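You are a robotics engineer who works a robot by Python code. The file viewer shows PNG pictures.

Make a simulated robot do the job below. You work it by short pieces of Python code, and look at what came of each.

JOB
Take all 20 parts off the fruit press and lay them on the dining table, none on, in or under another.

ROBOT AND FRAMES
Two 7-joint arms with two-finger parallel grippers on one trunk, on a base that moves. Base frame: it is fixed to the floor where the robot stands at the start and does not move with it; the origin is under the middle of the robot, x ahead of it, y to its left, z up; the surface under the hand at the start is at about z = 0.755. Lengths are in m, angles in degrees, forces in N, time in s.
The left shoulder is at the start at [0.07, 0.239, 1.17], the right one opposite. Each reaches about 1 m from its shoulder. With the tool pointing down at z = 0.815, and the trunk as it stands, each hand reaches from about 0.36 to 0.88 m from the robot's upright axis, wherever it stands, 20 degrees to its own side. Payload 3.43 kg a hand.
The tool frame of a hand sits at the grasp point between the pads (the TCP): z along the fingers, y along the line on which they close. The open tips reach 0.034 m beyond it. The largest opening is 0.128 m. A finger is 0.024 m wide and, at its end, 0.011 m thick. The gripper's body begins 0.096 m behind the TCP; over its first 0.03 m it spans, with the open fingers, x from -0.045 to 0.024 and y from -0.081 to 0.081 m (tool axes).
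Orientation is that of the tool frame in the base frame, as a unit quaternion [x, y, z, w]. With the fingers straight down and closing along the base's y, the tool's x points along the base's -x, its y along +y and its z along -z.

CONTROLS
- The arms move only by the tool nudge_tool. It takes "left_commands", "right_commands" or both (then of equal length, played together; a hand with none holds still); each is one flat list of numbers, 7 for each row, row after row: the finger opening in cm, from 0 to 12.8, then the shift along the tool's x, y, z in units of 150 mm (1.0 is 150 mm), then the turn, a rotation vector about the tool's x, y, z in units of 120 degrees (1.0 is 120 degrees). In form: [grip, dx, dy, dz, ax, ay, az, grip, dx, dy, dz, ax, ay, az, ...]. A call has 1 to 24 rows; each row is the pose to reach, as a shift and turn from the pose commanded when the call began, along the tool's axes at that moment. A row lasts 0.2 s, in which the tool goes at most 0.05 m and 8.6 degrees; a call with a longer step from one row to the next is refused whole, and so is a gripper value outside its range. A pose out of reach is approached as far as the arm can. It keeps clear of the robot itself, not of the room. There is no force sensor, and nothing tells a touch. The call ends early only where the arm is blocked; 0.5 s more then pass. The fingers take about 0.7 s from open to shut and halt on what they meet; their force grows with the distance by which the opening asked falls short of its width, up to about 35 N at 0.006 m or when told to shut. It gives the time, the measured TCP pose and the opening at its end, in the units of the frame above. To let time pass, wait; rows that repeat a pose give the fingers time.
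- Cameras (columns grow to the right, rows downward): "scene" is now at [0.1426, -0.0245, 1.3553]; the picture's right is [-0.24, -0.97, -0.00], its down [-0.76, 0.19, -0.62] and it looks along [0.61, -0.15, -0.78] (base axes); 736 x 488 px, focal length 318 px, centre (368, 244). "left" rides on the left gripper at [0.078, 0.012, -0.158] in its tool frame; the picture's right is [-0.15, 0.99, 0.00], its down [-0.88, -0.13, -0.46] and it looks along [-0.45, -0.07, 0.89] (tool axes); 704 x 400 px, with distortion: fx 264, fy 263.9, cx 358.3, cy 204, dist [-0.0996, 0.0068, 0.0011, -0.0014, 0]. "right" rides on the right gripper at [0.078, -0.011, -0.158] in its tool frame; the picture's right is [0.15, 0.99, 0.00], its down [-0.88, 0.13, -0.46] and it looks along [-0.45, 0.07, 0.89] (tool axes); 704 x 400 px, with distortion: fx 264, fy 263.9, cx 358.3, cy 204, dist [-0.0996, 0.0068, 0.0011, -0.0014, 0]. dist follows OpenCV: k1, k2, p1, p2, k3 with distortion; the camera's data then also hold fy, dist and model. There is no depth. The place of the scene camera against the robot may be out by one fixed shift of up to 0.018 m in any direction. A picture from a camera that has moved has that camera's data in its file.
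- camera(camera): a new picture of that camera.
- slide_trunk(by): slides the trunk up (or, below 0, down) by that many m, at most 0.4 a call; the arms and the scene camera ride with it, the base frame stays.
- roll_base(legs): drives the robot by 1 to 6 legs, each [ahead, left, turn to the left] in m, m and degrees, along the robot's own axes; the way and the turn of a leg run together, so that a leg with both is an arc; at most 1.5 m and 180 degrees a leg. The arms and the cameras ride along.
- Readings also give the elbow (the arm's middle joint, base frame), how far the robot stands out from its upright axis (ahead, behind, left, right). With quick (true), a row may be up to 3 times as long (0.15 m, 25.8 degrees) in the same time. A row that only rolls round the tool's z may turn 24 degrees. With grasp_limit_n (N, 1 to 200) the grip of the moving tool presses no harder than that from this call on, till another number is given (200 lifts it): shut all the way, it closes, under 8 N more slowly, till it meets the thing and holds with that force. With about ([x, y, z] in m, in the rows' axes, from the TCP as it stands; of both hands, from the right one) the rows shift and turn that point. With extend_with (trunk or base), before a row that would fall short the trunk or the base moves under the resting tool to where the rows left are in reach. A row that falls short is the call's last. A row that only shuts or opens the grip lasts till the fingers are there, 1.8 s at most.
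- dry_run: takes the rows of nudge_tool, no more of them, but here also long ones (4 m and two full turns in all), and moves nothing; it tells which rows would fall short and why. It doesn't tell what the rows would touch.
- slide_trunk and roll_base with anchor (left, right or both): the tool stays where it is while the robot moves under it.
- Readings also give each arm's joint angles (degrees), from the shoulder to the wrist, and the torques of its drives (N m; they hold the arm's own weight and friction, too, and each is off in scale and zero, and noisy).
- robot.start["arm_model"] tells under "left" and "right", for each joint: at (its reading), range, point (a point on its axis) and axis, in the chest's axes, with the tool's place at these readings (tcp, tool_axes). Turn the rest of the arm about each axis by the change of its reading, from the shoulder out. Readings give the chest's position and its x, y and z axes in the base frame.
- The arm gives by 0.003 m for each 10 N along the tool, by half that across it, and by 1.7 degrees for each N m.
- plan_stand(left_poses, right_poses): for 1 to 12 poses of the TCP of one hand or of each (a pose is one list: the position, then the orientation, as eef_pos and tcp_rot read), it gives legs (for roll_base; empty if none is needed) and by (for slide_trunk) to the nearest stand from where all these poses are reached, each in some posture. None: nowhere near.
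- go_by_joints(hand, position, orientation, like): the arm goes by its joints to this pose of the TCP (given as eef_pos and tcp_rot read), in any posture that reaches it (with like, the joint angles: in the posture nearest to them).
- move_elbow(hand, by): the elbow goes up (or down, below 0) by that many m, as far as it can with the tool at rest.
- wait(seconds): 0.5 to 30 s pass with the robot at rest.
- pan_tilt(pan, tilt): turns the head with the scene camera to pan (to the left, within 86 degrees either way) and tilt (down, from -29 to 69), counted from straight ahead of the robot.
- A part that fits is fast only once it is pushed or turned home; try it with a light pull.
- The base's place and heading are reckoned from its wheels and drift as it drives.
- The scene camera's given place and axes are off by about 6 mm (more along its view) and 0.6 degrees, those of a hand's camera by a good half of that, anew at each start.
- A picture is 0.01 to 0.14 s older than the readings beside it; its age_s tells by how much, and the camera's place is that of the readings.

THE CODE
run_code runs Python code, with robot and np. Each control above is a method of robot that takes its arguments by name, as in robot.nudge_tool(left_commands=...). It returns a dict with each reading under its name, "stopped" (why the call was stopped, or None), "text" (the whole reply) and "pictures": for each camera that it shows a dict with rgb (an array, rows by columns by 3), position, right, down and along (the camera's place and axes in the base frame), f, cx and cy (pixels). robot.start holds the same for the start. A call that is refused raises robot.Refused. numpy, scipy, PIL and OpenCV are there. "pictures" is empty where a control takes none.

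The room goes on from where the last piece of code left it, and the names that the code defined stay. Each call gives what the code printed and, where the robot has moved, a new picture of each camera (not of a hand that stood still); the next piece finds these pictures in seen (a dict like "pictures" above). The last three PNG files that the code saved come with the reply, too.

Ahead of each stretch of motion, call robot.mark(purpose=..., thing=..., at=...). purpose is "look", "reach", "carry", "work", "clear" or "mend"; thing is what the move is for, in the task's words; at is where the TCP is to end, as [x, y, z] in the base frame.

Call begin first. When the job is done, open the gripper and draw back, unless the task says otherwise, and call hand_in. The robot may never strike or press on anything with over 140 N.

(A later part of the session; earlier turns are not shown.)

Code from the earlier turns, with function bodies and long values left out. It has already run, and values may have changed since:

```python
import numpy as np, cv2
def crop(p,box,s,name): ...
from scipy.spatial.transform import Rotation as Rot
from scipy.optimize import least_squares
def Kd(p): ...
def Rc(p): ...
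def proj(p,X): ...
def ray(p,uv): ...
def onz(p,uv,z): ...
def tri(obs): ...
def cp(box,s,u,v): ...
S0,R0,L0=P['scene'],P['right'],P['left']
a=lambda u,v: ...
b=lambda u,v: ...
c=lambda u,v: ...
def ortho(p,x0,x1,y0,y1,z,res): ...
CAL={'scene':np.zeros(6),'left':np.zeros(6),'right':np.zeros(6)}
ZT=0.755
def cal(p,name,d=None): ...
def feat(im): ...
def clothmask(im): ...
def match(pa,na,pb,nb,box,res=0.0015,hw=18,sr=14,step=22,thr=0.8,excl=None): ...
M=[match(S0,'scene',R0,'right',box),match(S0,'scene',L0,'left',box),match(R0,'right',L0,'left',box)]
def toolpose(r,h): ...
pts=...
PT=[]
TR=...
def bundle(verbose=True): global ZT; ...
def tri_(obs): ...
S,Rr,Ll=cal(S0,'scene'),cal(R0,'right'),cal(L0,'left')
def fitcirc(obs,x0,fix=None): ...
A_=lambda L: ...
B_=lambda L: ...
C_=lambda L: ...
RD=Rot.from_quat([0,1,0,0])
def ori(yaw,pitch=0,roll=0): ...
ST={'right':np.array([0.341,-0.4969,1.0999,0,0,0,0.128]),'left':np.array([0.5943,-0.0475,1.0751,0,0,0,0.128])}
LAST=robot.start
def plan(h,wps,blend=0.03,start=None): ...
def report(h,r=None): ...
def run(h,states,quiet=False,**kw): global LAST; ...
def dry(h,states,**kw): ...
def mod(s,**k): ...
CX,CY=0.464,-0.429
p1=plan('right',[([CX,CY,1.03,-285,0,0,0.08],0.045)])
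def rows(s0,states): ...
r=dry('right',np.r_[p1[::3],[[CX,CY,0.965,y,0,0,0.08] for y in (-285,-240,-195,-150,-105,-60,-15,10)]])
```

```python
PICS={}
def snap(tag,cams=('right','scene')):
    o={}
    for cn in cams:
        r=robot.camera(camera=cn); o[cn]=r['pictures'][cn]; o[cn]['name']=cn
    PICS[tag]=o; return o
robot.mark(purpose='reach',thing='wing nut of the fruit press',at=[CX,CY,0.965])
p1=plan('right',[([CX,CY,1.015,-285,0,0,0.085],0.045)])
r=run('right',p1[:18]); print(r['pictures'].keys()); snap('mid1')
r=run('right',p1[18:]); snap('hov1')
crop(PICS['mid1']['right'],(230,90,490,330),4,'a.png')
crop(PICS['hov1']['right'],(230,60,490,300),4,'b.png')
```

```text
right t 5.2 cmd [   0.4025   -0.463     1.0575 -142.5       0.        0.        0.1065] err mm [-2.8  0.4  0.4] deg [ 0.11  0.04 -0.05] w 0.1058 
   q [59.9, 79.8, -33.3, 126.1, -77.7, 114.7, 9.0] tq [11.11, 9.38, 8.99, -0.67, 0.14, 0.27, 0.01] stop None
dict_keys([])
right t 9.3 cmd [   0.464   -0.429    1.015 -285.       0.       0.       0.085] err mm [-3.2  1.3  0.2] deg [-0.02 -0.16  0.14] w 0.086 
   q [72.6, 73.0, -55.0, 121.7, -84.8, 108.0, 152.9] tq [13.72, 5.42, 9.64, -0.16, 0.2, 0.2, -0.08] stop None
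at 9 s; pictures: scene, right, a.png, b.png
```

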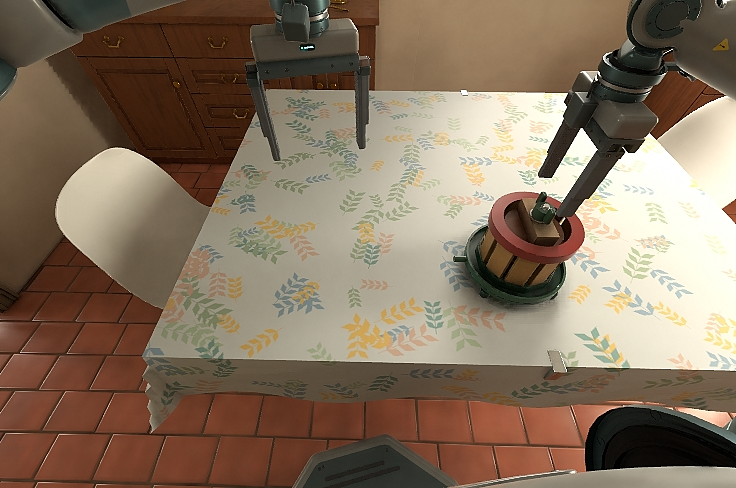

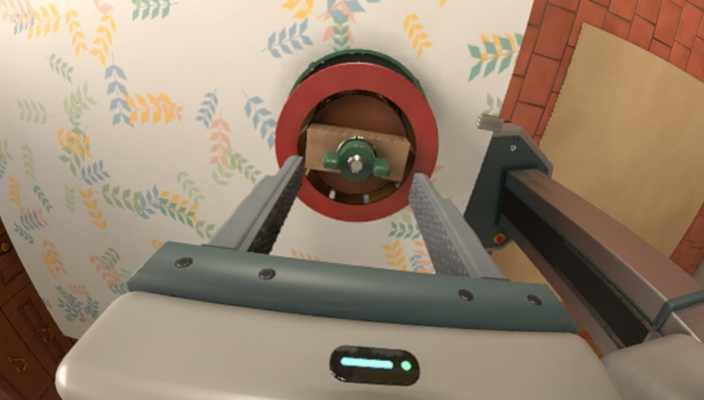

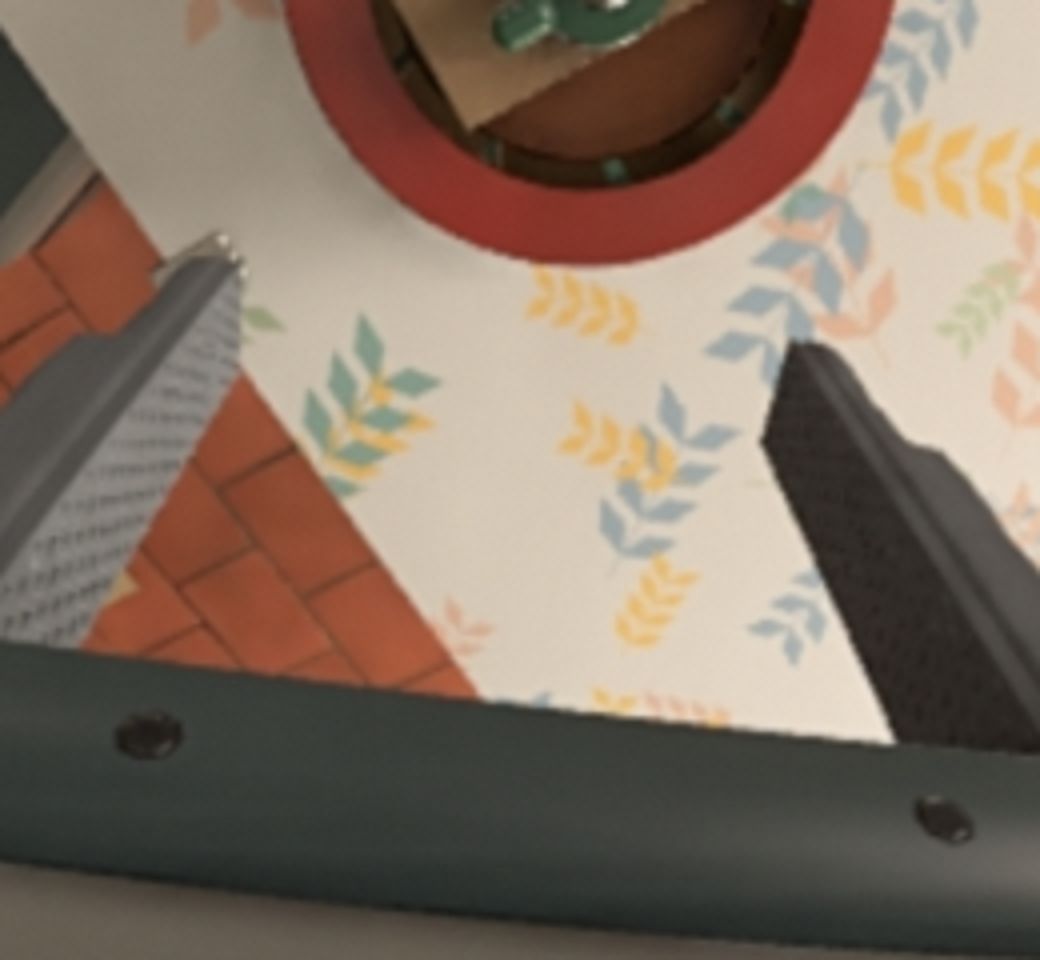

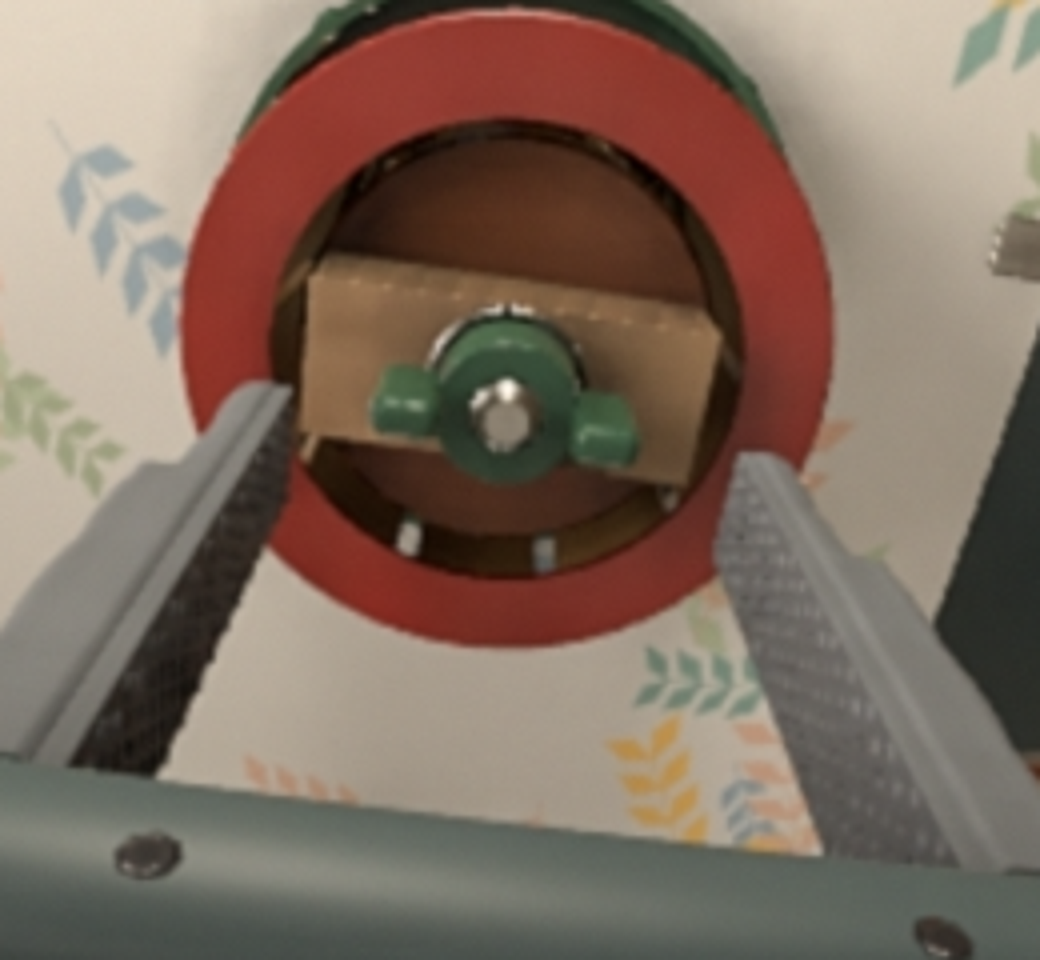

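```python
box2=(0.15,1.0,-1.0,0.2)
m1,h1=PICS['mid1']['right'],PICS['hov1']['right']
for p in (m1,h1):
    M.append(match(S0,'scene',p,'right',box2)); M.append(match(R0,'right',p,'right',box2)); M.append(match(L0,'left',p,'right',box2))
M.append(match(m1,'right',h1,'right',box2))
print([len(m[4]) for m in M])
d=lambda u,v:cp((230,60),4,u,v)
TR[0].append((h1,'right',d(505,420)))
TR[1].append((h1,'right',d(688,485))); TR[2].append((h1,'right',d(722,335)))
bundle()
for T in TR: print(tri([(cal(p,n),uv) for p,n,uv in T]))
for p,s in ((R0,[0.341,-0.4969,1.0999,0]),(m1,list(p1[17][:4])),(h1,list(p1[-1][:4]))):
    R=ori(s[3]); print(p['position']-R.apply([0.078,-0.0115,-0.158])-s[:3], Rc(p)@R.as_matrix()[:,2])
print(PICS['hov1']['scene']['position'],PICS['hov1']['scene']['along'],S0['position'],S0['along'],LAST['robot x, y, heading'],LAST['chest position'])
crop(m1,(290,0,480,170),5,'a.png')
```

```text
[123, 176, 30, 102, 35, 45, 73, 10, 15, 6]
{'scene': array([-0.001 ,  0.007 ,  0.0003, -0.0011,  0.0011,  0.0115]), 'left': array([ 0.0068, -0.0007,  0.0086,  0.0051, -0.0065,  0.0109]), 'right': array([ 0.0002,  0.0013, -0.0024,  0.0072, -0.0045,  0.0076])} 0.7572039031398324
[0.17, 0.08, 0.31, 0.13, 0.34, 0.25, 0.25, 0.8, 0.64, 0.46, 1.72, 0.83, 0.82]
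[ 3.1296 -0.2024  2.4749  1.0471 -0.6573  0.4088 -0.5875  2.3653  1.4042 -1.4164  2.1999  1.3265 -1.2352  1.7329 -1.1426  4.1244 -0.4411 -1.2159
 -0.6111 -0.2083] [ 0.2314  0.3952  0.2281  0.8976 -0.1972 -1.4957 -1.7154 -0.5874  0.7511  0.1699  0.5299  0.4405  0.0807 -1.2337 -1.8029 -0.4356  0.0812  0.4766
 -0.1797  0.7151 -0.5389 -1.146  -1.2915 -0.0505]
sd [0.0013 0.001  0.0011 0.0009 0.0016 0.0012 0.0006 0.0008 0.001  0.0018 0.0013 0.0014 0.0004 0.0005 0.0008 0.001  0.0009 0.0014 0.001 ]
(array([ 0.4634, -0.4297,  0.9518]), [array([0.2, 0.4]), array([0.2, 0.9]), array([-0.2, -1.5]), array([-1.7, -0.6])])
(array([ 0.4199, -0.3979,  0.9241]), [array([0.8, 0.2]), array([0.5, 0.4]), array([ 0.1, -1.2]), array([-1.8, -0.4])])
(array([ 0.4098, -0.4362,  0.9247]), [array([0.1, 0.5]), array([-0.2,  0.7]), array([-0.5, -1.1]), array([-1.3, -0.1])])
[ 0.0002 -0.0011  0.    ] [-0.0007 -0.4548  0.8906]
[-0.0009  0.      0.0017] [ 0.0007 -0.4563  0.8898]
[-0.0033  0.001   0.0007] [ 0.0019 -0.4573  0.8893]
[ 0.1435 -0.0242  1.3583] [ 0.6054 -0.1484 -0.782 ] [ 0.1426 -0.0245  1.3553] [ 0.6059 -0.1482 -0.7816] [0.0002, -0.0031, 0.1] [0.0049, -0.002, 1.1732]
at 9 s; pictures: a.png
```

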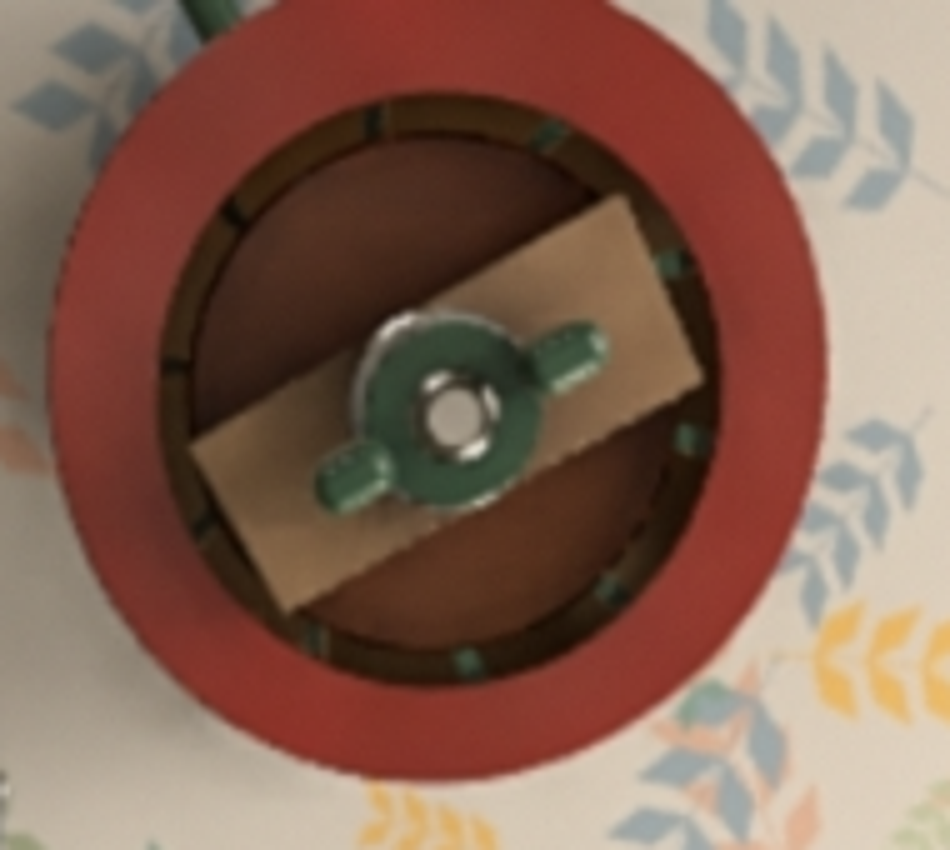

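```python
e=lambda u,v:cp((290,0),5,u,v)
TR[0].append((m1,'right',e(456,418)))
TR[1].append((m1,'right',e(192,443))); TR[2].append((m1,'right',e(287,612)))
TR.append([(S0,'scene',a(493,165)),(L0,'left',c(298,660)),(m1,'right',e(625,195))])
TR.append([(m1,'right',e(704,380)),(h1,'right',d(308,275))])
NU={}
def cal(p,name=None,d=None,nu=None):
    name=name or p['name']
    d=CAL[name] if d is None else d
    nu=NU.get(id(p),np.zeros(6)) if nu is None else nu
    d=d+nu
    R=Rc(p); q=dict(p)
    q['position']=np.array(p['position'])+R.T@d[:3]
    R2=Rot.from_rotvec(d[3:]).as_matrix()@R
    q['right'],q['down'],q['along']=R2
    return q
# finger corners expressed against the nominal mount
def toolcam(h):
    s=1 if h=='right' else -1
    return dict(position=np.array([0.078,-0.0113 if s==1 else 0.0117,-0.158]),right=np.array([0.1455*s,0.9893,0.0005]),down=np.array([-0.8805,0.129*s,-0.4560]),along=np.array([-0.4512,0.066*s,0.8900]),f=264.,fy=263.9,cx=358.3,cy=204.,dist=R0['dist'],name=h)
TC={h:toolcam(h) for h in('right','left')}
PT0=PT
PT=[(TC[n],n,pts[i%4],uv,0.7) for i,(p,n,X,uv,s) in enumerate(PT0[:8])]+PT0[8:]
def bundle(verbose=True):
    global ZT
    names=['scene','left','right']
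    ids=[]
    for m in M:
        for p in (m[0],m[2]):
            if id(p) not in ids: ids.append(id(p))
    def res(x,split=False):
        D={n:x[6*i:6*i+6] for i,n in enumerate(names)}; z=x[18]; N={k:x[19+6*i:25+6*i] for i,k in enumerate(ids)}
        cache={}
        def C(p,n):
            if id(p) not in cache: cache[id(p)]=cal(p,n,D[n],N.get(id(p),np.zeros(6)))
            return cache[id(p)]
        r=[]
        for pa,na,pb,nb,o in M:
            if len(o)==0: r.append(np.zeros(0)); continue
            A=C(pa,na);B=C(pb,nb)
            Xa=onz(A,o[:,0],z); Xb=onz(B,o[:,1],z)
            da=np.linalg.norm(Xa-A['position'],axis=1)/A['f']; db=np.linalg.norm(Xb-B['position'],axis=1)/B['f']
            r.append(((Xa-Xb)[:,:2]/np.hypot(da,db)[:,None]/0.2*min(1,np.sqrt(25/len(o)))).ravel())
        r.append(x[19:]/np.tile([.001]*3+[.0015]*3,len(ids)))
        r.append(np.concatenate([(proj(C(p,n),X)[0]-uv)/s for p,n,X,uv,s in PT]))
        r.append(np.concatenate([np.concatenate(tri_([(C(p,n),uv) for p,n,uv in T]))/0.6 for T in TR]))
        r.append(np.r_[D['scene'][:3]/0.012,D['scene'][3:]/0.011,D['left'][:3]/[.004,.004,.007],D['left'][3:]/0.007,D['right'][:3]/[.004,.004,.007],D['right'][3:]/0.007,(z-0.755)/0.004])
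        return r if split else np.concatenate(r)
    x0=np.r_[CAL['scene'],CAL['left'],CAL['right'],ZT,np.concatenate([NU.get(k,np.zeros(6)) for k in ids])]
    s=least_squares(res,x0,loss='soft_l1',f_scale=1.5,x_scale=0.003)
    for i,n in enumerate(names): CAL[n]=s.x[6*i:6*i+6]
    for i,k in enumerate(ids): NU[k]=s.x[19+6*i:25+6*i]
    ZT=s.x[18]
    if verbose:
        print(CAL,ZT); rr=res(s.x,True); print([round(float(np.sqrt((q**2).mean())),2) if len(q) else None for q in rr]); print(rr[-4].reshape(-1,6),rr[-3])
bundle()
for T in TR: print(tri([(cal(p,n),uv) for p,n,uv in T]))
# spindle top in the tool frame from the hover picture
tc=cal(TC['right']); v=ray(tc,d(505,420))[0]
for zz in (0.062,0.065,0.068): print(tc['position']+v*(zz-tc['position'][2])/v[2])
print('wings',tri([(cal(m1),e(345,487)),(cal(h1),d(606,445)),(cal(S0,'scene'),a(675,240))]),tri([(cal(m1),e(577,360)),(cal(h1),d(400,412)),(cal(S0,'scene'),a(622,135))]))
print(onz(cal(m1),[e(315,497),e(608,340)],0.955),onz(cal(h1),[d(640,445),d(370,405)],0.955))
```

```text
{'scene': array([-0.0044,  0.0071,  0.0017, -0.0022, -0.0023,  0.0037]), 'left': array([ 0.0066,  0.0004,  0.0109,  0.0097, -0.006 ,  0.0017]), 'right': array([ 0.0003,  0.0019, -0.0001,  0.0041, -0.001 , -0.0003])} 0.7536487598062998
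[0.23, 0.14, 0.46, 0.17, 0.48, 0.19, 0.27, 0.81, 0.7, 0.63, 0.47, 0.95, 0.66, 0.7]
[[-0.0297  0.0459  0.012  -0.0267 -0.0281  0.045 ]
 [ 1.4452 -0.1483 -0.6285 -0.0344 -0.6208 -0.0086]
 [-0.0422 -0.1579 -0.6907  0.0994  0.0042 -0.0111]
 [ 0.2278 -0.6741  0.4678  0.0385  0.4097  0.1321]
 [-1.2276 -0.4514 -0.4987 -0.3574  0.0614 -0.3048]] [ 0.3713 -0.209   0.1959  1.5352 -0.5598 -1.3746 -0.2132  1.202   0.0762 -1.3128  1.5303  1.594  -0.7352 -1.2697 -0.2409  1.5196 -0.3687 -0.5435
 -0.414  -0.0777]
(array([ 0.4639, -0.4296,  0.9492]), [array([-0. ,  0.2]), array([0. , 0.6]), array([-0.2, -0.6]), array([-0.4, -0.8]), array([-0.2, -0.3])])
(array([ 0.4209, -0.3972,  0.9212]), [array([ 0.3, -0.1]), array([0.3, 0.2]), array([ 0.2, -0.3]), array([-1. , -0.5]), array([-0.7,  0.4])])
(array([ 0.4104, -0.4356,  0.9217]), [array([-0.4,  0.2]), array([-0.5,  0.4]), array([-0.5, -0.3]), array([-0.5, -0.2]), array([-0.7,  0.1])])
(array([ 0.5175, -0.4243,  0.9205]), [array([-0.1, -0.3]), array([ 0.3, -0.1]), array([-0.2,  0.6])])
(array([ 0.5069, -0.4615,  0.924 ]), [array([-0.1,  0.1]), array([-0.1,  0. ])])
[ 0.0015 -0.0017  0.062 ]
[ 0.0005 -0.0016  0.065 ]
[-0.0005 -0.0015  0.068 ]
wings (array([ 0.4418, -0.4235,  0.9583]), [array([ 0.6, -1.2]), array([0.3, 0.4]), array([0.7, 0.3])]) (array([ 0.4865, -0.436 ,  0.9568]), [array([-0.6, -1. ]), array([-1.1, -0. ]), array([0.7, 0.3])])
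[[ 0.4351 -0.4214  0.955 ]
 [ 0.493  -0.4385  0.955 ]] [[ 0.4344 -0.4218  0.955 ]
 [ 0.4921 -0.4376  0.955 ]]
at 9 s; pictures: none, as the robot has not moved
```

```python
ST['right'][:3]-=[0.002,-0.0005,0]
CX,CY=0.464,-0.4295
def go(h,wps,**kw): return run(h,plan(h,wps),**kw)
def grip(h,w,**kw): return run(h,[mod(ST[h],g=w)],**kw)
robot.mark(purpose='reach',thing='wing nut of the fruit press',at=[CX,CY,0.963])
go('right',[([CX,CY,0.963,-285,0,0,0.075],0.02)])
grip('right',0.0)
snap('nutgrip')
robot.mark(purpose='work',thing='wing nut: unscrew',at=[CX,CY,0.964])
s=ST['right']
run('right',[mod(s,dyaw=y,dz=0.001*y/90) for y in (4,12,24,40,56,72,84,90)])
snap('nut90')
crop(PICS['nutgrip']['right'],(230,60,490,300),4,'a.png')
crop(PICS['nut90']['right'],(230,60,490,300),4,'b.png')
```

```text
right t 11.0 cmd [   0.464    -0.4295    0.963  -285.        0.        0.        0.075 ] err mm [ 0.3 -0.2  1. ] deg [0.09 0.07 0.05] w 0.0748 
   q [66.6, 74.1, -57.1, 122.1, -89.8, 101.9, 151.2] tq [12.95, 6.75, 10.15, 1.09, -0.07, 0.13, 0.04] stop None
right t 11.9 cmd [   0.464    -0.4295    0.963  -285.        0.        0.        0.    ] err mm [-0.9  0.2 -0.1] deg [0.18 0.14 0.05] w 0.0594 
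   q [66.6, 74.1, -57.1, 122.2, -89.7, 101.9, 151.2] tq [15.0, 6.95, 11.22, 0.68, -0.72, -0.95, -0.08] stop None
right t 14.1 cmd [   0.464    -0.4295    0.964  -195.        0.        0.        0.    ] err mm [-0.5  0.3 -0.1] deg [ 0.03  0.23 -0.06] w 0.0594 
   q [68.7, 74.1, -58.6, 122.2, -89.2, 102.3, 61.6] tq [15.66, 5.79, 10.04, 0.14, -0.43, 1.14, -0.01] stop None
at 14 s; pictures: scene, right, a.png, b.png
```

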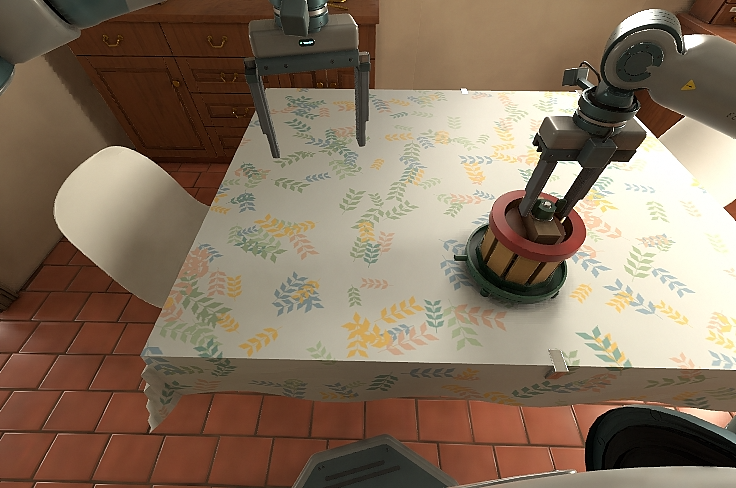

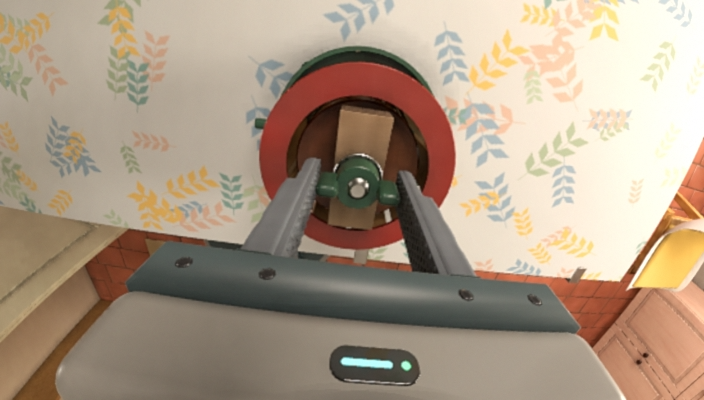

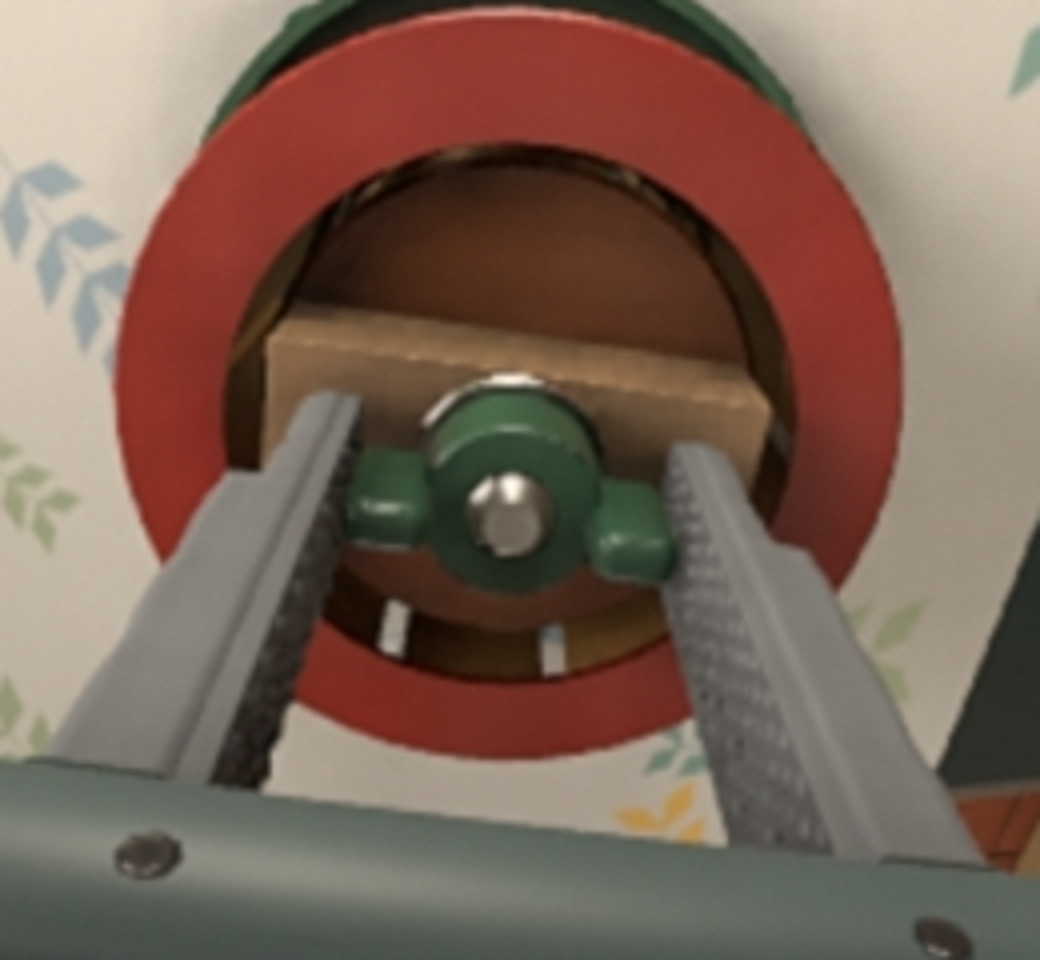

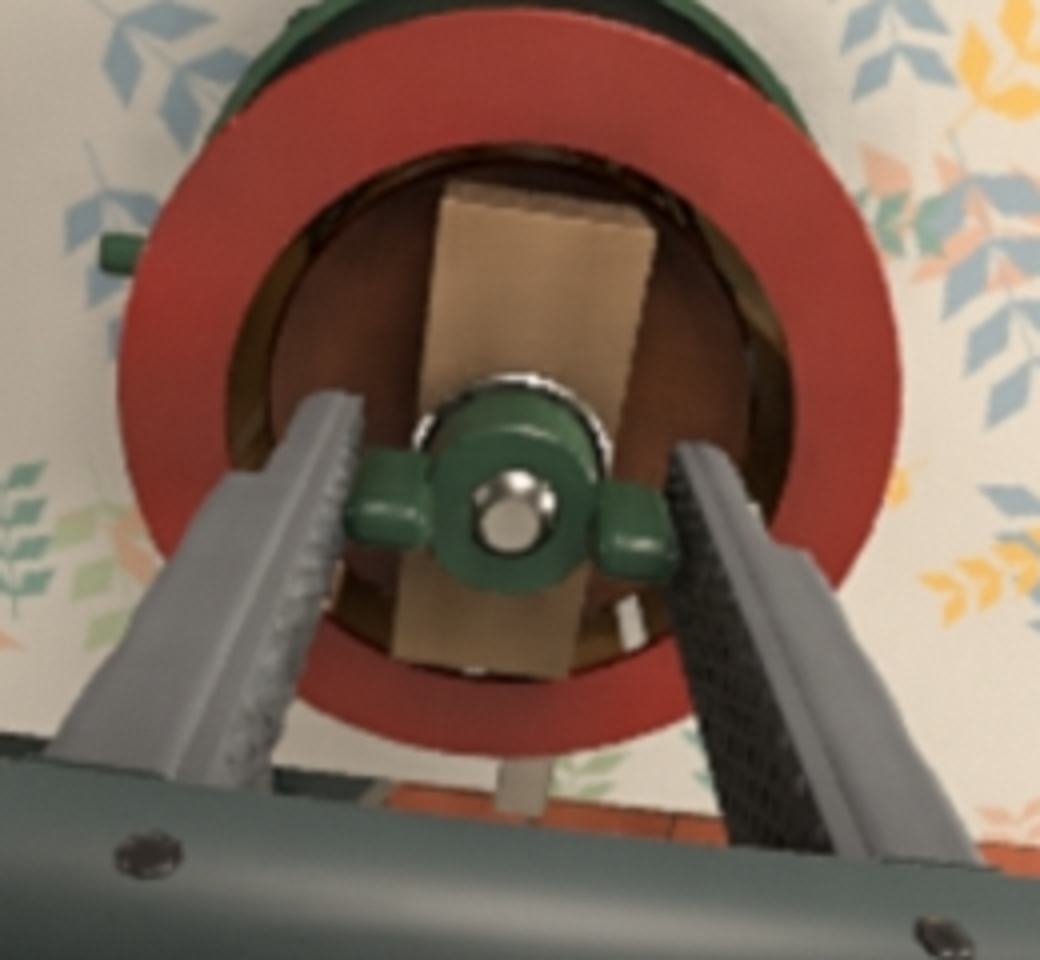

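```python
def turn(h,total,rise,wmax=22):
    s=ST[h].copy(); n=int(np.ceil(abs(total)/wmax))+2
    w=np.ones(n); w[0]=w[-1]=0.35; w[1]=w[-2]=0.75; f=np.cumsum(w)/w.sum()
    return run(h,[mod(s,dyaw=total*k,dz=rise*k) for k in f])
turn('right',180,0.0015)
snap('nut270')
crop(PICS['nut270']['right'],(230,60,490,300),4,'a.png')
crop(PICS['nut270']['scene'],(480,160,620,280),7,'b.png')
```

```text
right t 16.9 cmd [  0.464   -0.4295   0.9655 -15.       0.       0.       0.    ] err mm [-1.4  0.  -0.4] deg [0.   0.   0.07] w 0.0594 
   q [67.4, 74.0, -57.3, 122.5, -89.6, 102.3, -118.4] tq [14.11, 7.44, 10.82, -0.45, -0.45, -1.17, -0.22] stop None
at 17 s; pictures: scene, right, a.png, b.png
```

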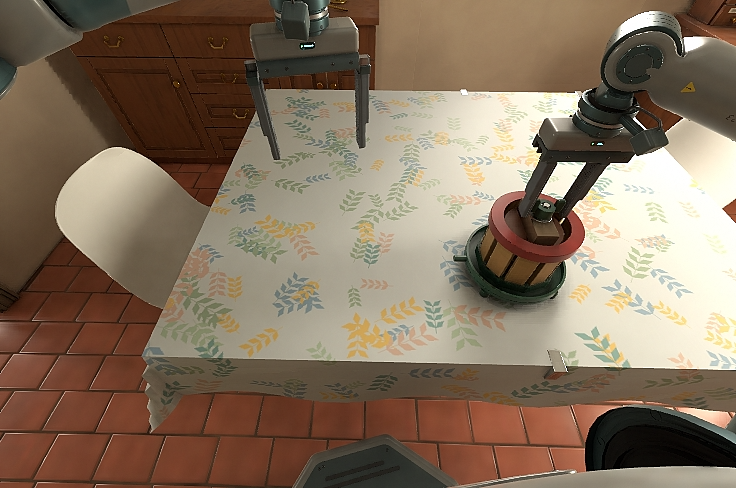

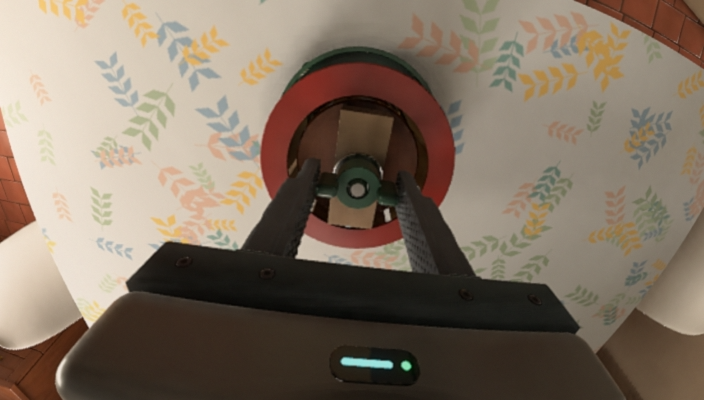

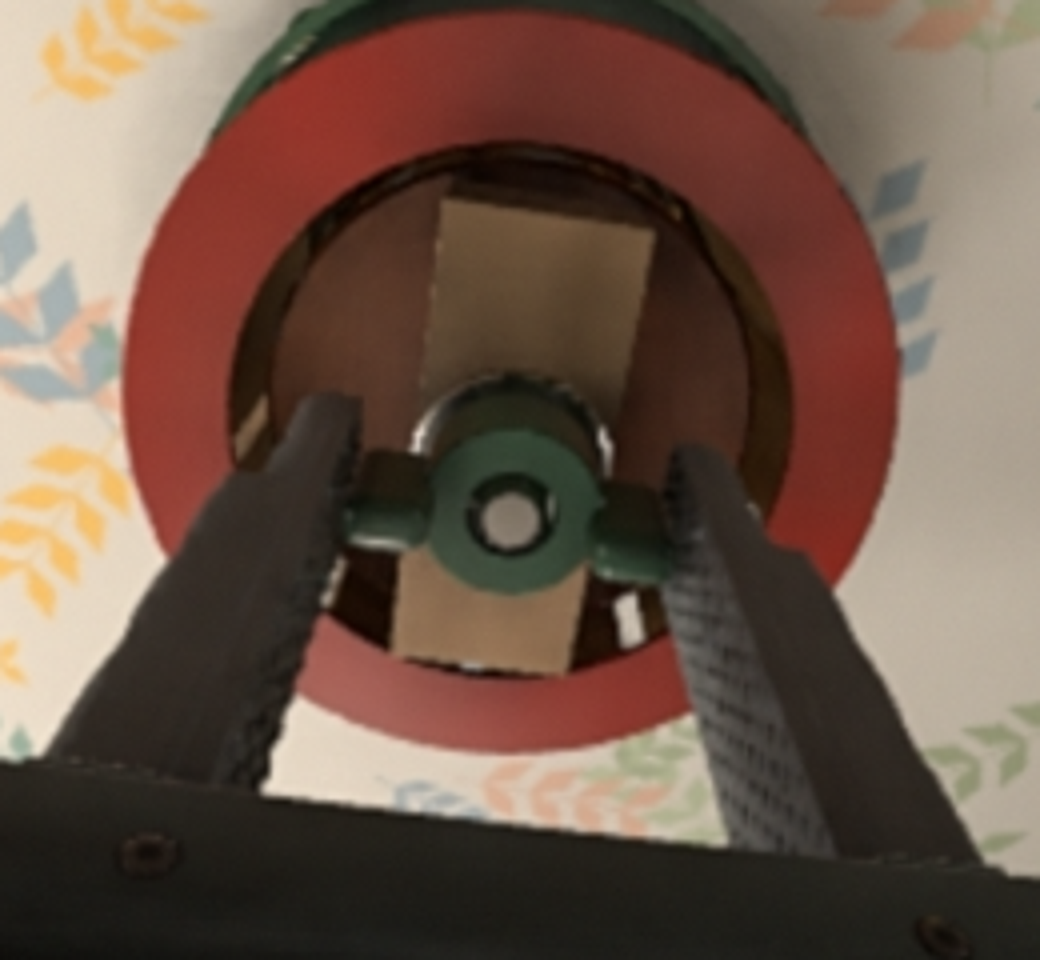

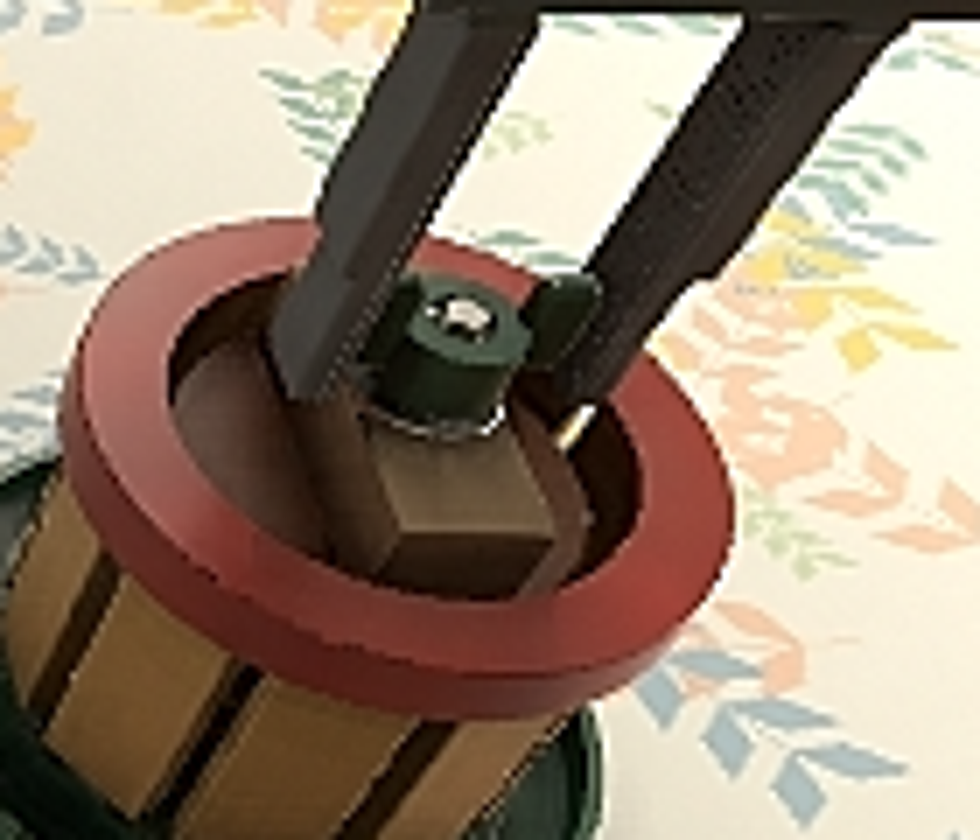

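```python
def turnrows(s,total,rise,wmax=23):
    n=int(np.ceil(abs(total)/wmax+1.8))
    w=np.ones(n); w[0]=w[-1]=0.35; w[1]=w[-2]=0.75; f=np.cumsum(w)/w.sum()
    return [mod(s,dyaw=total*k,dz=rise*k) for k in f]
def hoopz(p):
    # height of the camera over the hoop, from the red ring's outline
    im=p['rgb'].astype(float); m=((im[...,0]>1.55*im[...,1])&(im[...,0]>70)).astype(np.uint8)
    return m
robot.mark(purpose='work',thing='wing nut: unscrew',at=[CX,CY,0.970])
s=mod(ST['right'],g=0.074)
run('right',[s]+turnrows(s,-270,0))
grip('right',0)
run('right',turnrows(ST['right'],270,0.0055))
snap('nut540')
crop(PICS['nut540']['right'],(230,60,490,300),4,'a.png')
crop(PICS['nut540']['scene'],(480,160,620,280),7,'b.png')
```

```text
right t 20.7 cmd [   0.464    -0.4295    0.9655 -285.        0.        0.        0.074 ] err mm [-0.9  0.   0.2] deg [ 0.07 -0.09  0.05] w 0.0744 
   q [67.7, 74.1, -57.8, 122.3, -89.5, 102.0, 151.6] tq [13.06, 7.23, 9.91, 0.7, 0.13, 0.18, -0.01] stop None
right t 21.4 cmd [   0.464    -0.4295    0.9655 -285.        0.        0.        0.    ] err mm [-0.3  0.   0.2] deg [ 0.34  0.12 -0.02] w 0.0334 
   q [67.7, 74.1, -57.8, 122.2, -89.3, 102.1, 151.5] tq [14.83, 6.17, 10.25, -0.45, -0.47, -0.07, -0.01] stop None
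right t 24.8 cmd [  0.464   -0.4295   0.971  -15.       0.       0.       0.    ] err mm [ 0.   0.3 -1.6] deg [ 0.21 -0.14  0.07] w 0.0334 
   q [68.1, 74.1, -56.7, 122.6, -88.7, 103.1, -118.0] tq [16.72, 7.04, 12.93, 0.2, -0.13, -0.28, -0.06] stop None
at 25 s; pictures: scene, right, a.png, b.png
```

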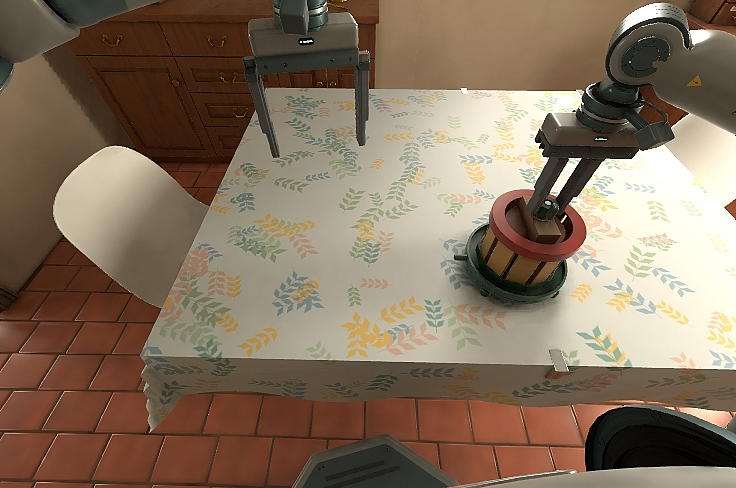

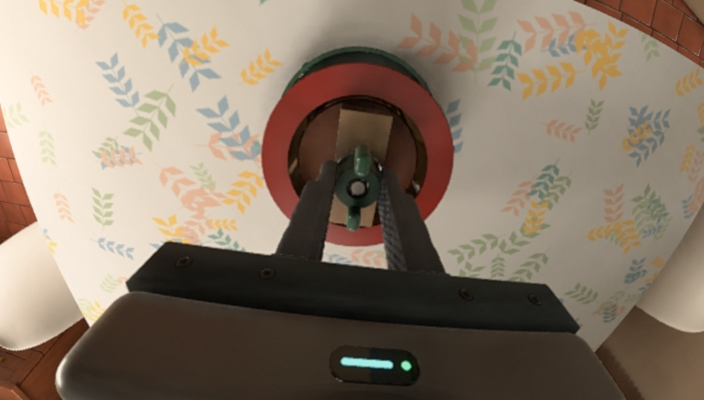

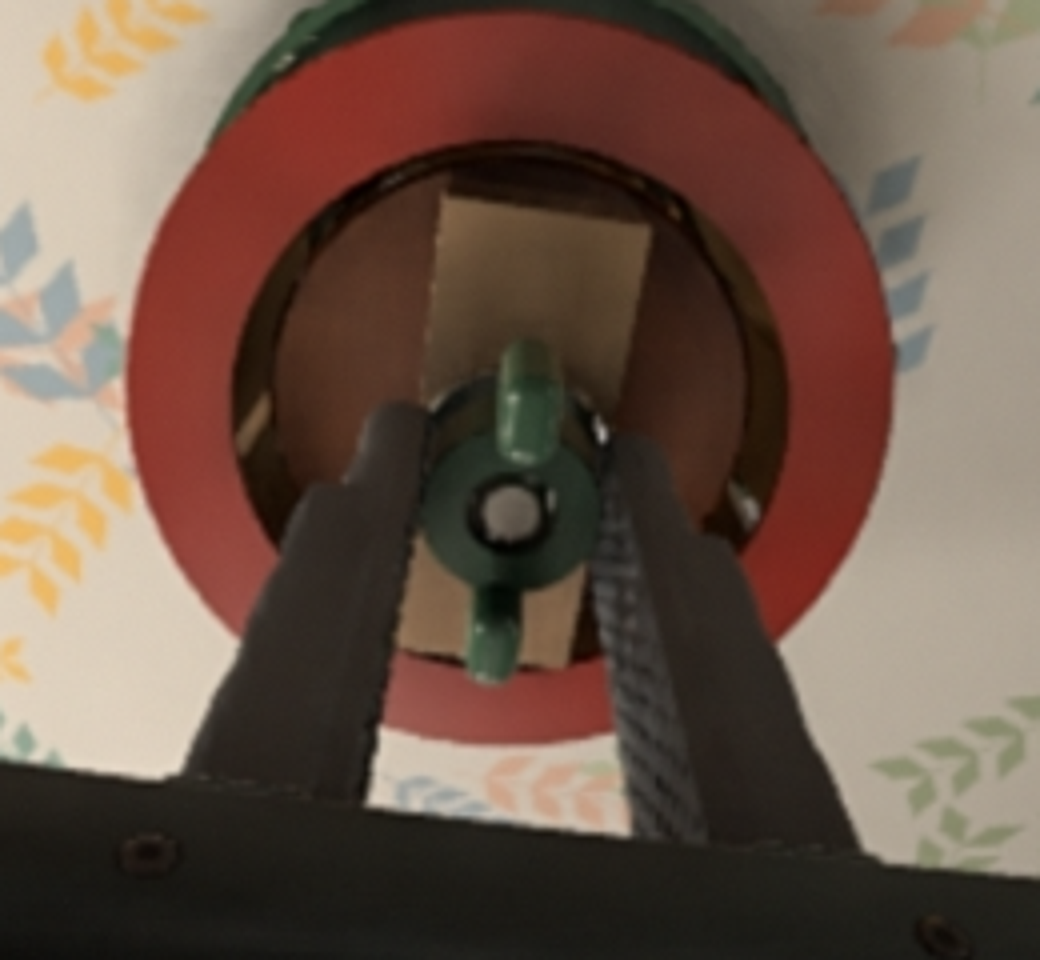

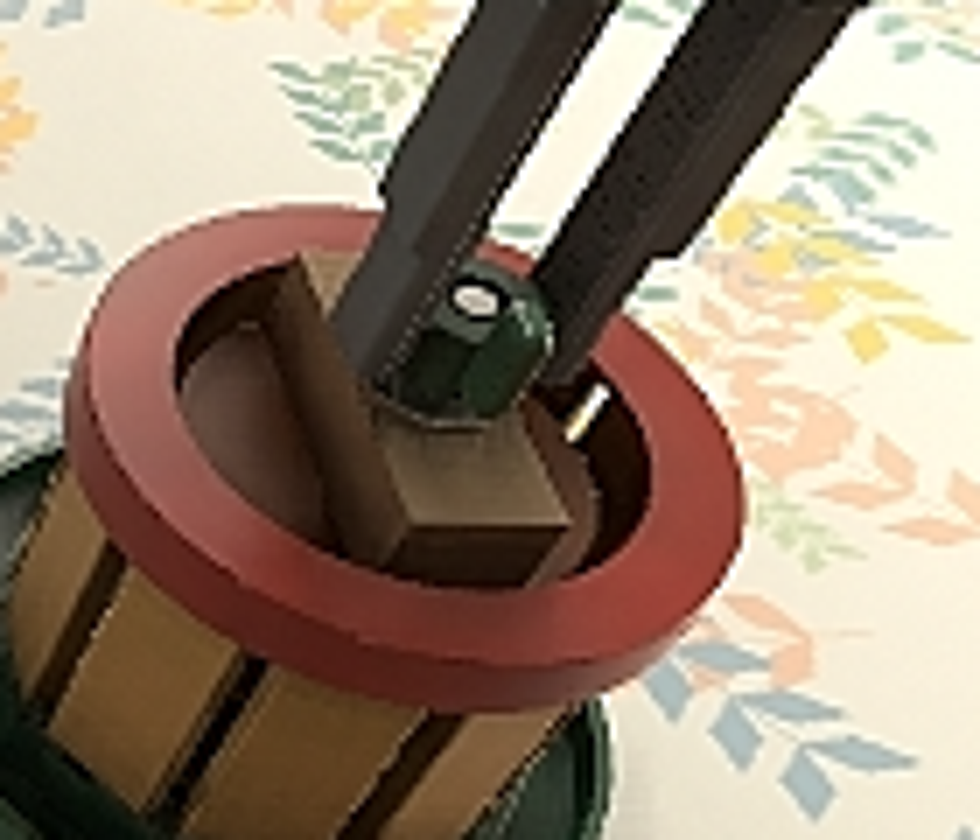

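```python
def redfit(p,x0=None,r=0.0835):
    # hoop's outer top edge in the tool frame: centre x,y,z
    tc=cal(TC[p['name']]); im=p['rgb'].astype(np.float32)
    red=np.log((im[...,0]+5)/(im[...,1]+5))
    x=np.array([0,0,0.06]) if x0 is None else np.array(x0)
    th=np.radians(np.r_[np.arange(-100,-50,3),np.arange(50,100,3),np.arange(172,189,3)])
    for it in range(3):
        E=[];k=[]
        for t_ in th:
            rr=np.linspace(r-0.008,r+0.008,81)
            uv=proj(tc,np.c_[x[0]+rr*np.cos(t_),x[1]+rr*np.sin(t_),np.full(81,x[2])]).astype(np.float32)
            v=cv2.remap(red,uv[None,:,0],uv[None,:,1],cv2.INTER_LINEAR)[0]
            g=cv2.remap(im[...,1],uv[None,:,0],uv[None,:,1],cv2.INTER_LINEAR)[0]
            if v[:10].mean()<0.35 or g[-10:].mean()<g[:10].mean()+40: continue
            m=(g[15:25].mean()+g[-20:-10].mean())/2; i=np.argmax(g>m)
            if i>0: E.append(uv[i-1]+(uv[i]-uv[i-1])*(m-g[i-1])/(g[i]-g[i-1]))
        E=np.array(E)
        s=least_squares(lambda x:np.linalg.norm(onz(tc,E,x[2])[:,:2]-x[:2],axis=1)-r,x,loss='soft_l1',f_scale=0.0003,x_scale=0.01); x=s.x
    return x*1000,len(E)
for k in ('nutgrip','nut90','nut270','nut540'): print(k,redfit(PICS[k]['right']))
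def stroke(tag,back=-0.0025,rise=0.0055):
    s=mod(ST['right'],g=0.074)
    run('right',[s]+turnrows(s,-270,back),quiet=True)
    grip('right',0)
    run('right',turnrows(ST['right'],270,rise))
    snap(tag); print(redfit(PICS[tag]['right'],[0,0,ST['right'][2]-0.909]))
robot.mark(purpose='work',thing='wing nut: unscrew',at=[CX,CY,0.974])
stroke('nut810')
crop(PICS['nut810']['right'],(230,60,490,300),4,'a.png')
```

```text
nutgrip (array([ 0.2737, -0.4633, 52.1879]), 40)
nut90 (array([ 0.1282, -0.4351, 53.3191]), 39)
nut270 (array([-0.0039, -0.1121, 55.3016]), 40)
nut540 (array([ 0.1739, -0.283 , 58.3721]), 40)
right t 29.7 cmd [   0.464    -0.4295    0.9685 -285.        0.        0.        0.    ] err mm [-1.3  0.7  1. ] deg [ 0.2   0.3  -0.11] w 0.0597 
   q [68.4, 73.9, -57.5, 122.1, -88.8, 103.0, 151.6] tq [15.12, 6.72, 11.26, -0.61, -0.87, 0.09, -0.13] stop None
right t 33.3 cmd [  0.464   -0.4295   0.974  -15.       0.       0.       0.    ] err mm [-0.8  0.4 -2.6] deg [ 0.21 -0.14  0.07] w 0.0597 
   q [67.4, 73.9, -56.0, 122.4, -88.8, 103.3, -118.3] tq [17.4, 8.74, 13.57, -0.25, -0.59, 0.02, -0.1] stop None
(array([ 0.2292, -0.3655, 60.5908]), 40)
at 33 s; pictures: scene, right, a.png
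```

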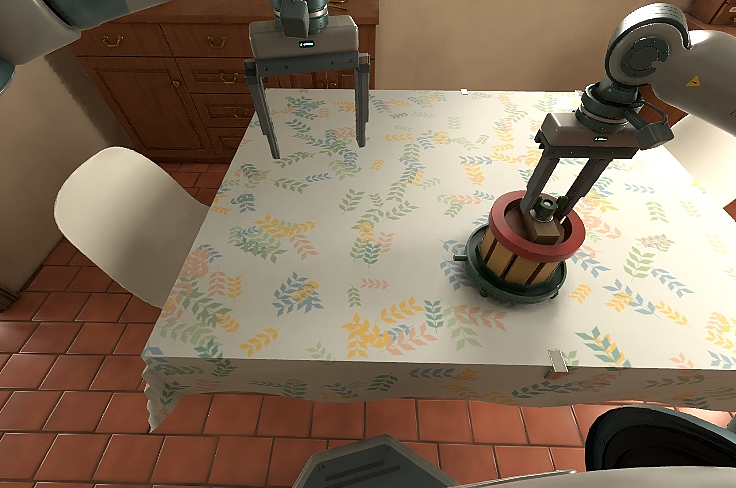

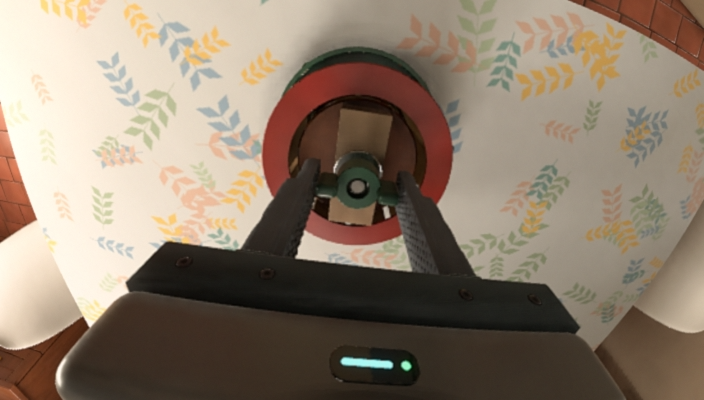

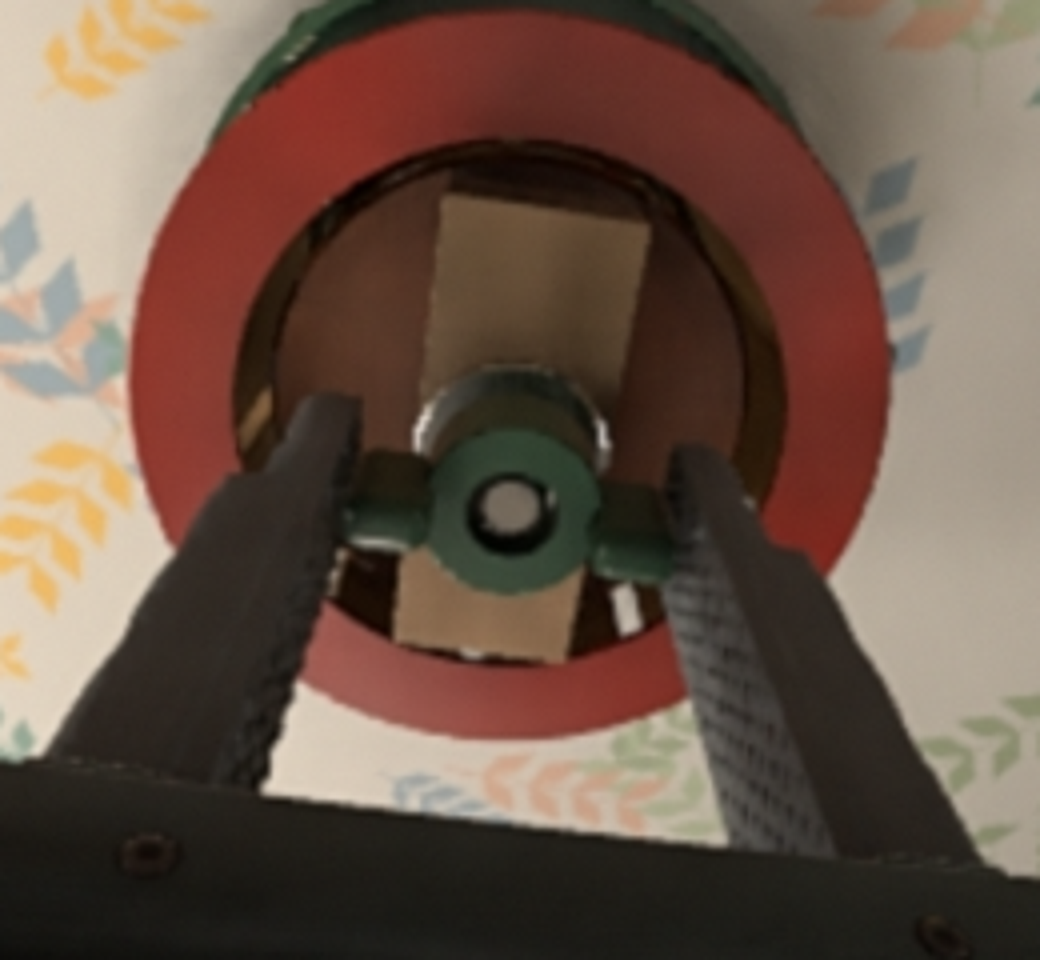

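```python
def lag(tag): 
    x,n=redfit(PICS[tag]['right'],[0,0,ST['right'][2]-0.911]); return (ST['right'][2]-0.963)*1000+52.19-x[2]
tot=810; lg=lag('nut810'); print(lg)
for i in range(3):
    tot+=270; robot.mark(purpose='work',thing='wing nut: unscrew',at=[CX,CY,float(ST['right'][2]+0.002)])
    stroke('nut%d'%tot,back=-lg/1000,rise=0.005); lg=lag('nut%d'%tot); print(tot,'lag',lg)
    if lg<1.3: break
crop(PICS['nut%d'%tot]['right'],(230,60,490,300),4,'a.png')
crop(PICS['nut%d'%tot]['scene'],(480,160,620,280),7,'b.png')
```

```text
2.596172620301772
right t 37.9 cmd [   0.464    -0.4295    0.9714 -285.        0.        0.        0.    ] err mm [-1.1  0.8  2. ] deg [ 0.18  0.14 -0.11] w 0.0335 
   q [69.8, 74.0, -58.4, 122.1, -88.2, 103.1, 151.7] tq [13.96, 6.92, 10.25, -0.31, -0.62, 0.14, -0.09] stop None
right t 41.3 cmd [  0.464   -0.4295   0.9764 -15.       0.       0.       0.    ] err mm [-0.7  1.1 -1.7] deg [-0.01 -0.11 -0.06] w 0.0335 
   q [67.2, 73.8, -55.7, 122.5, -89.0, 103.6, -118.0] tq [16.1, 6.24, 11.78, 0.01, -0.25, 0.05, -0.14] stop None
(array([ 0.6953, -0.0837, 64.1663]), 40)
1080 lag 1.4303854721247404
right t 46.7 cmd [   0.464    -0.4295    0.975  -285.        0.        0.        0.    ] err mm [-0.7  1.5  0.1] deg [0.09 0.07 0.05] w 0.0595 
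   q [69.5, 74.0, -57.9, 122.2, -88.2, 103.2, 151.8] tq [14.89, 5.13, 10.92, -0.46, -0.66, -0.35, -0.07] stop None
right t 49.9 cmd [  0.464   -0.4295   0.98   -15.       0.       0.       0.    ] err mm [-1.6  1.3 -2.4] deg [ 0.1  -0.13 -0.4 ] w 0.0595 
   q [69.1, 73.9, -56.8, 122.5, -88.1, 103.9, -117.5] tq [17.29, 6.79, 13.39, 0.51, -0.23, -0.23, -0.12] stop None
(array([ 0.5565, -0.1992, 66.9246]), 40)
1350 lag 2.240537278999554
right t 55.0 cmd [   0.464    -0.4295    0.9777 -285.        0.        0.        0.    ] err mm [-1.4  0.8  0.1] deg [-0.21  0.27  0.05] w 0.0334 
   q [68.7, 73.7, -56.9, 122.1, -88.3, 103.9, 151.9] tq [14.2, 6.24, 10.11, 0.05, -0.41, -0.17, 0.09] stop None
right t 58.4 cmd [  0.464   -0.4295   0.9827 -15.       0.       0.       0.    ] err mm [ 0.1  0.3 -0.2] deg [ 0.14  0.21 -0.17] w 0.0334 
   q [71.0, 73.8, -57.8, 121.9, -87.1, 104.5, -117.9] tq [15.54, 5.63, 10.41, 0.33, -0.29, 0.01, -0.06] stop None
(array([ 0.3338, -0.1479, 71.6596]), 40)
1620 lag 0.2639653432494953
at 58 s; pictures: scene, right, a.png, b.png
```

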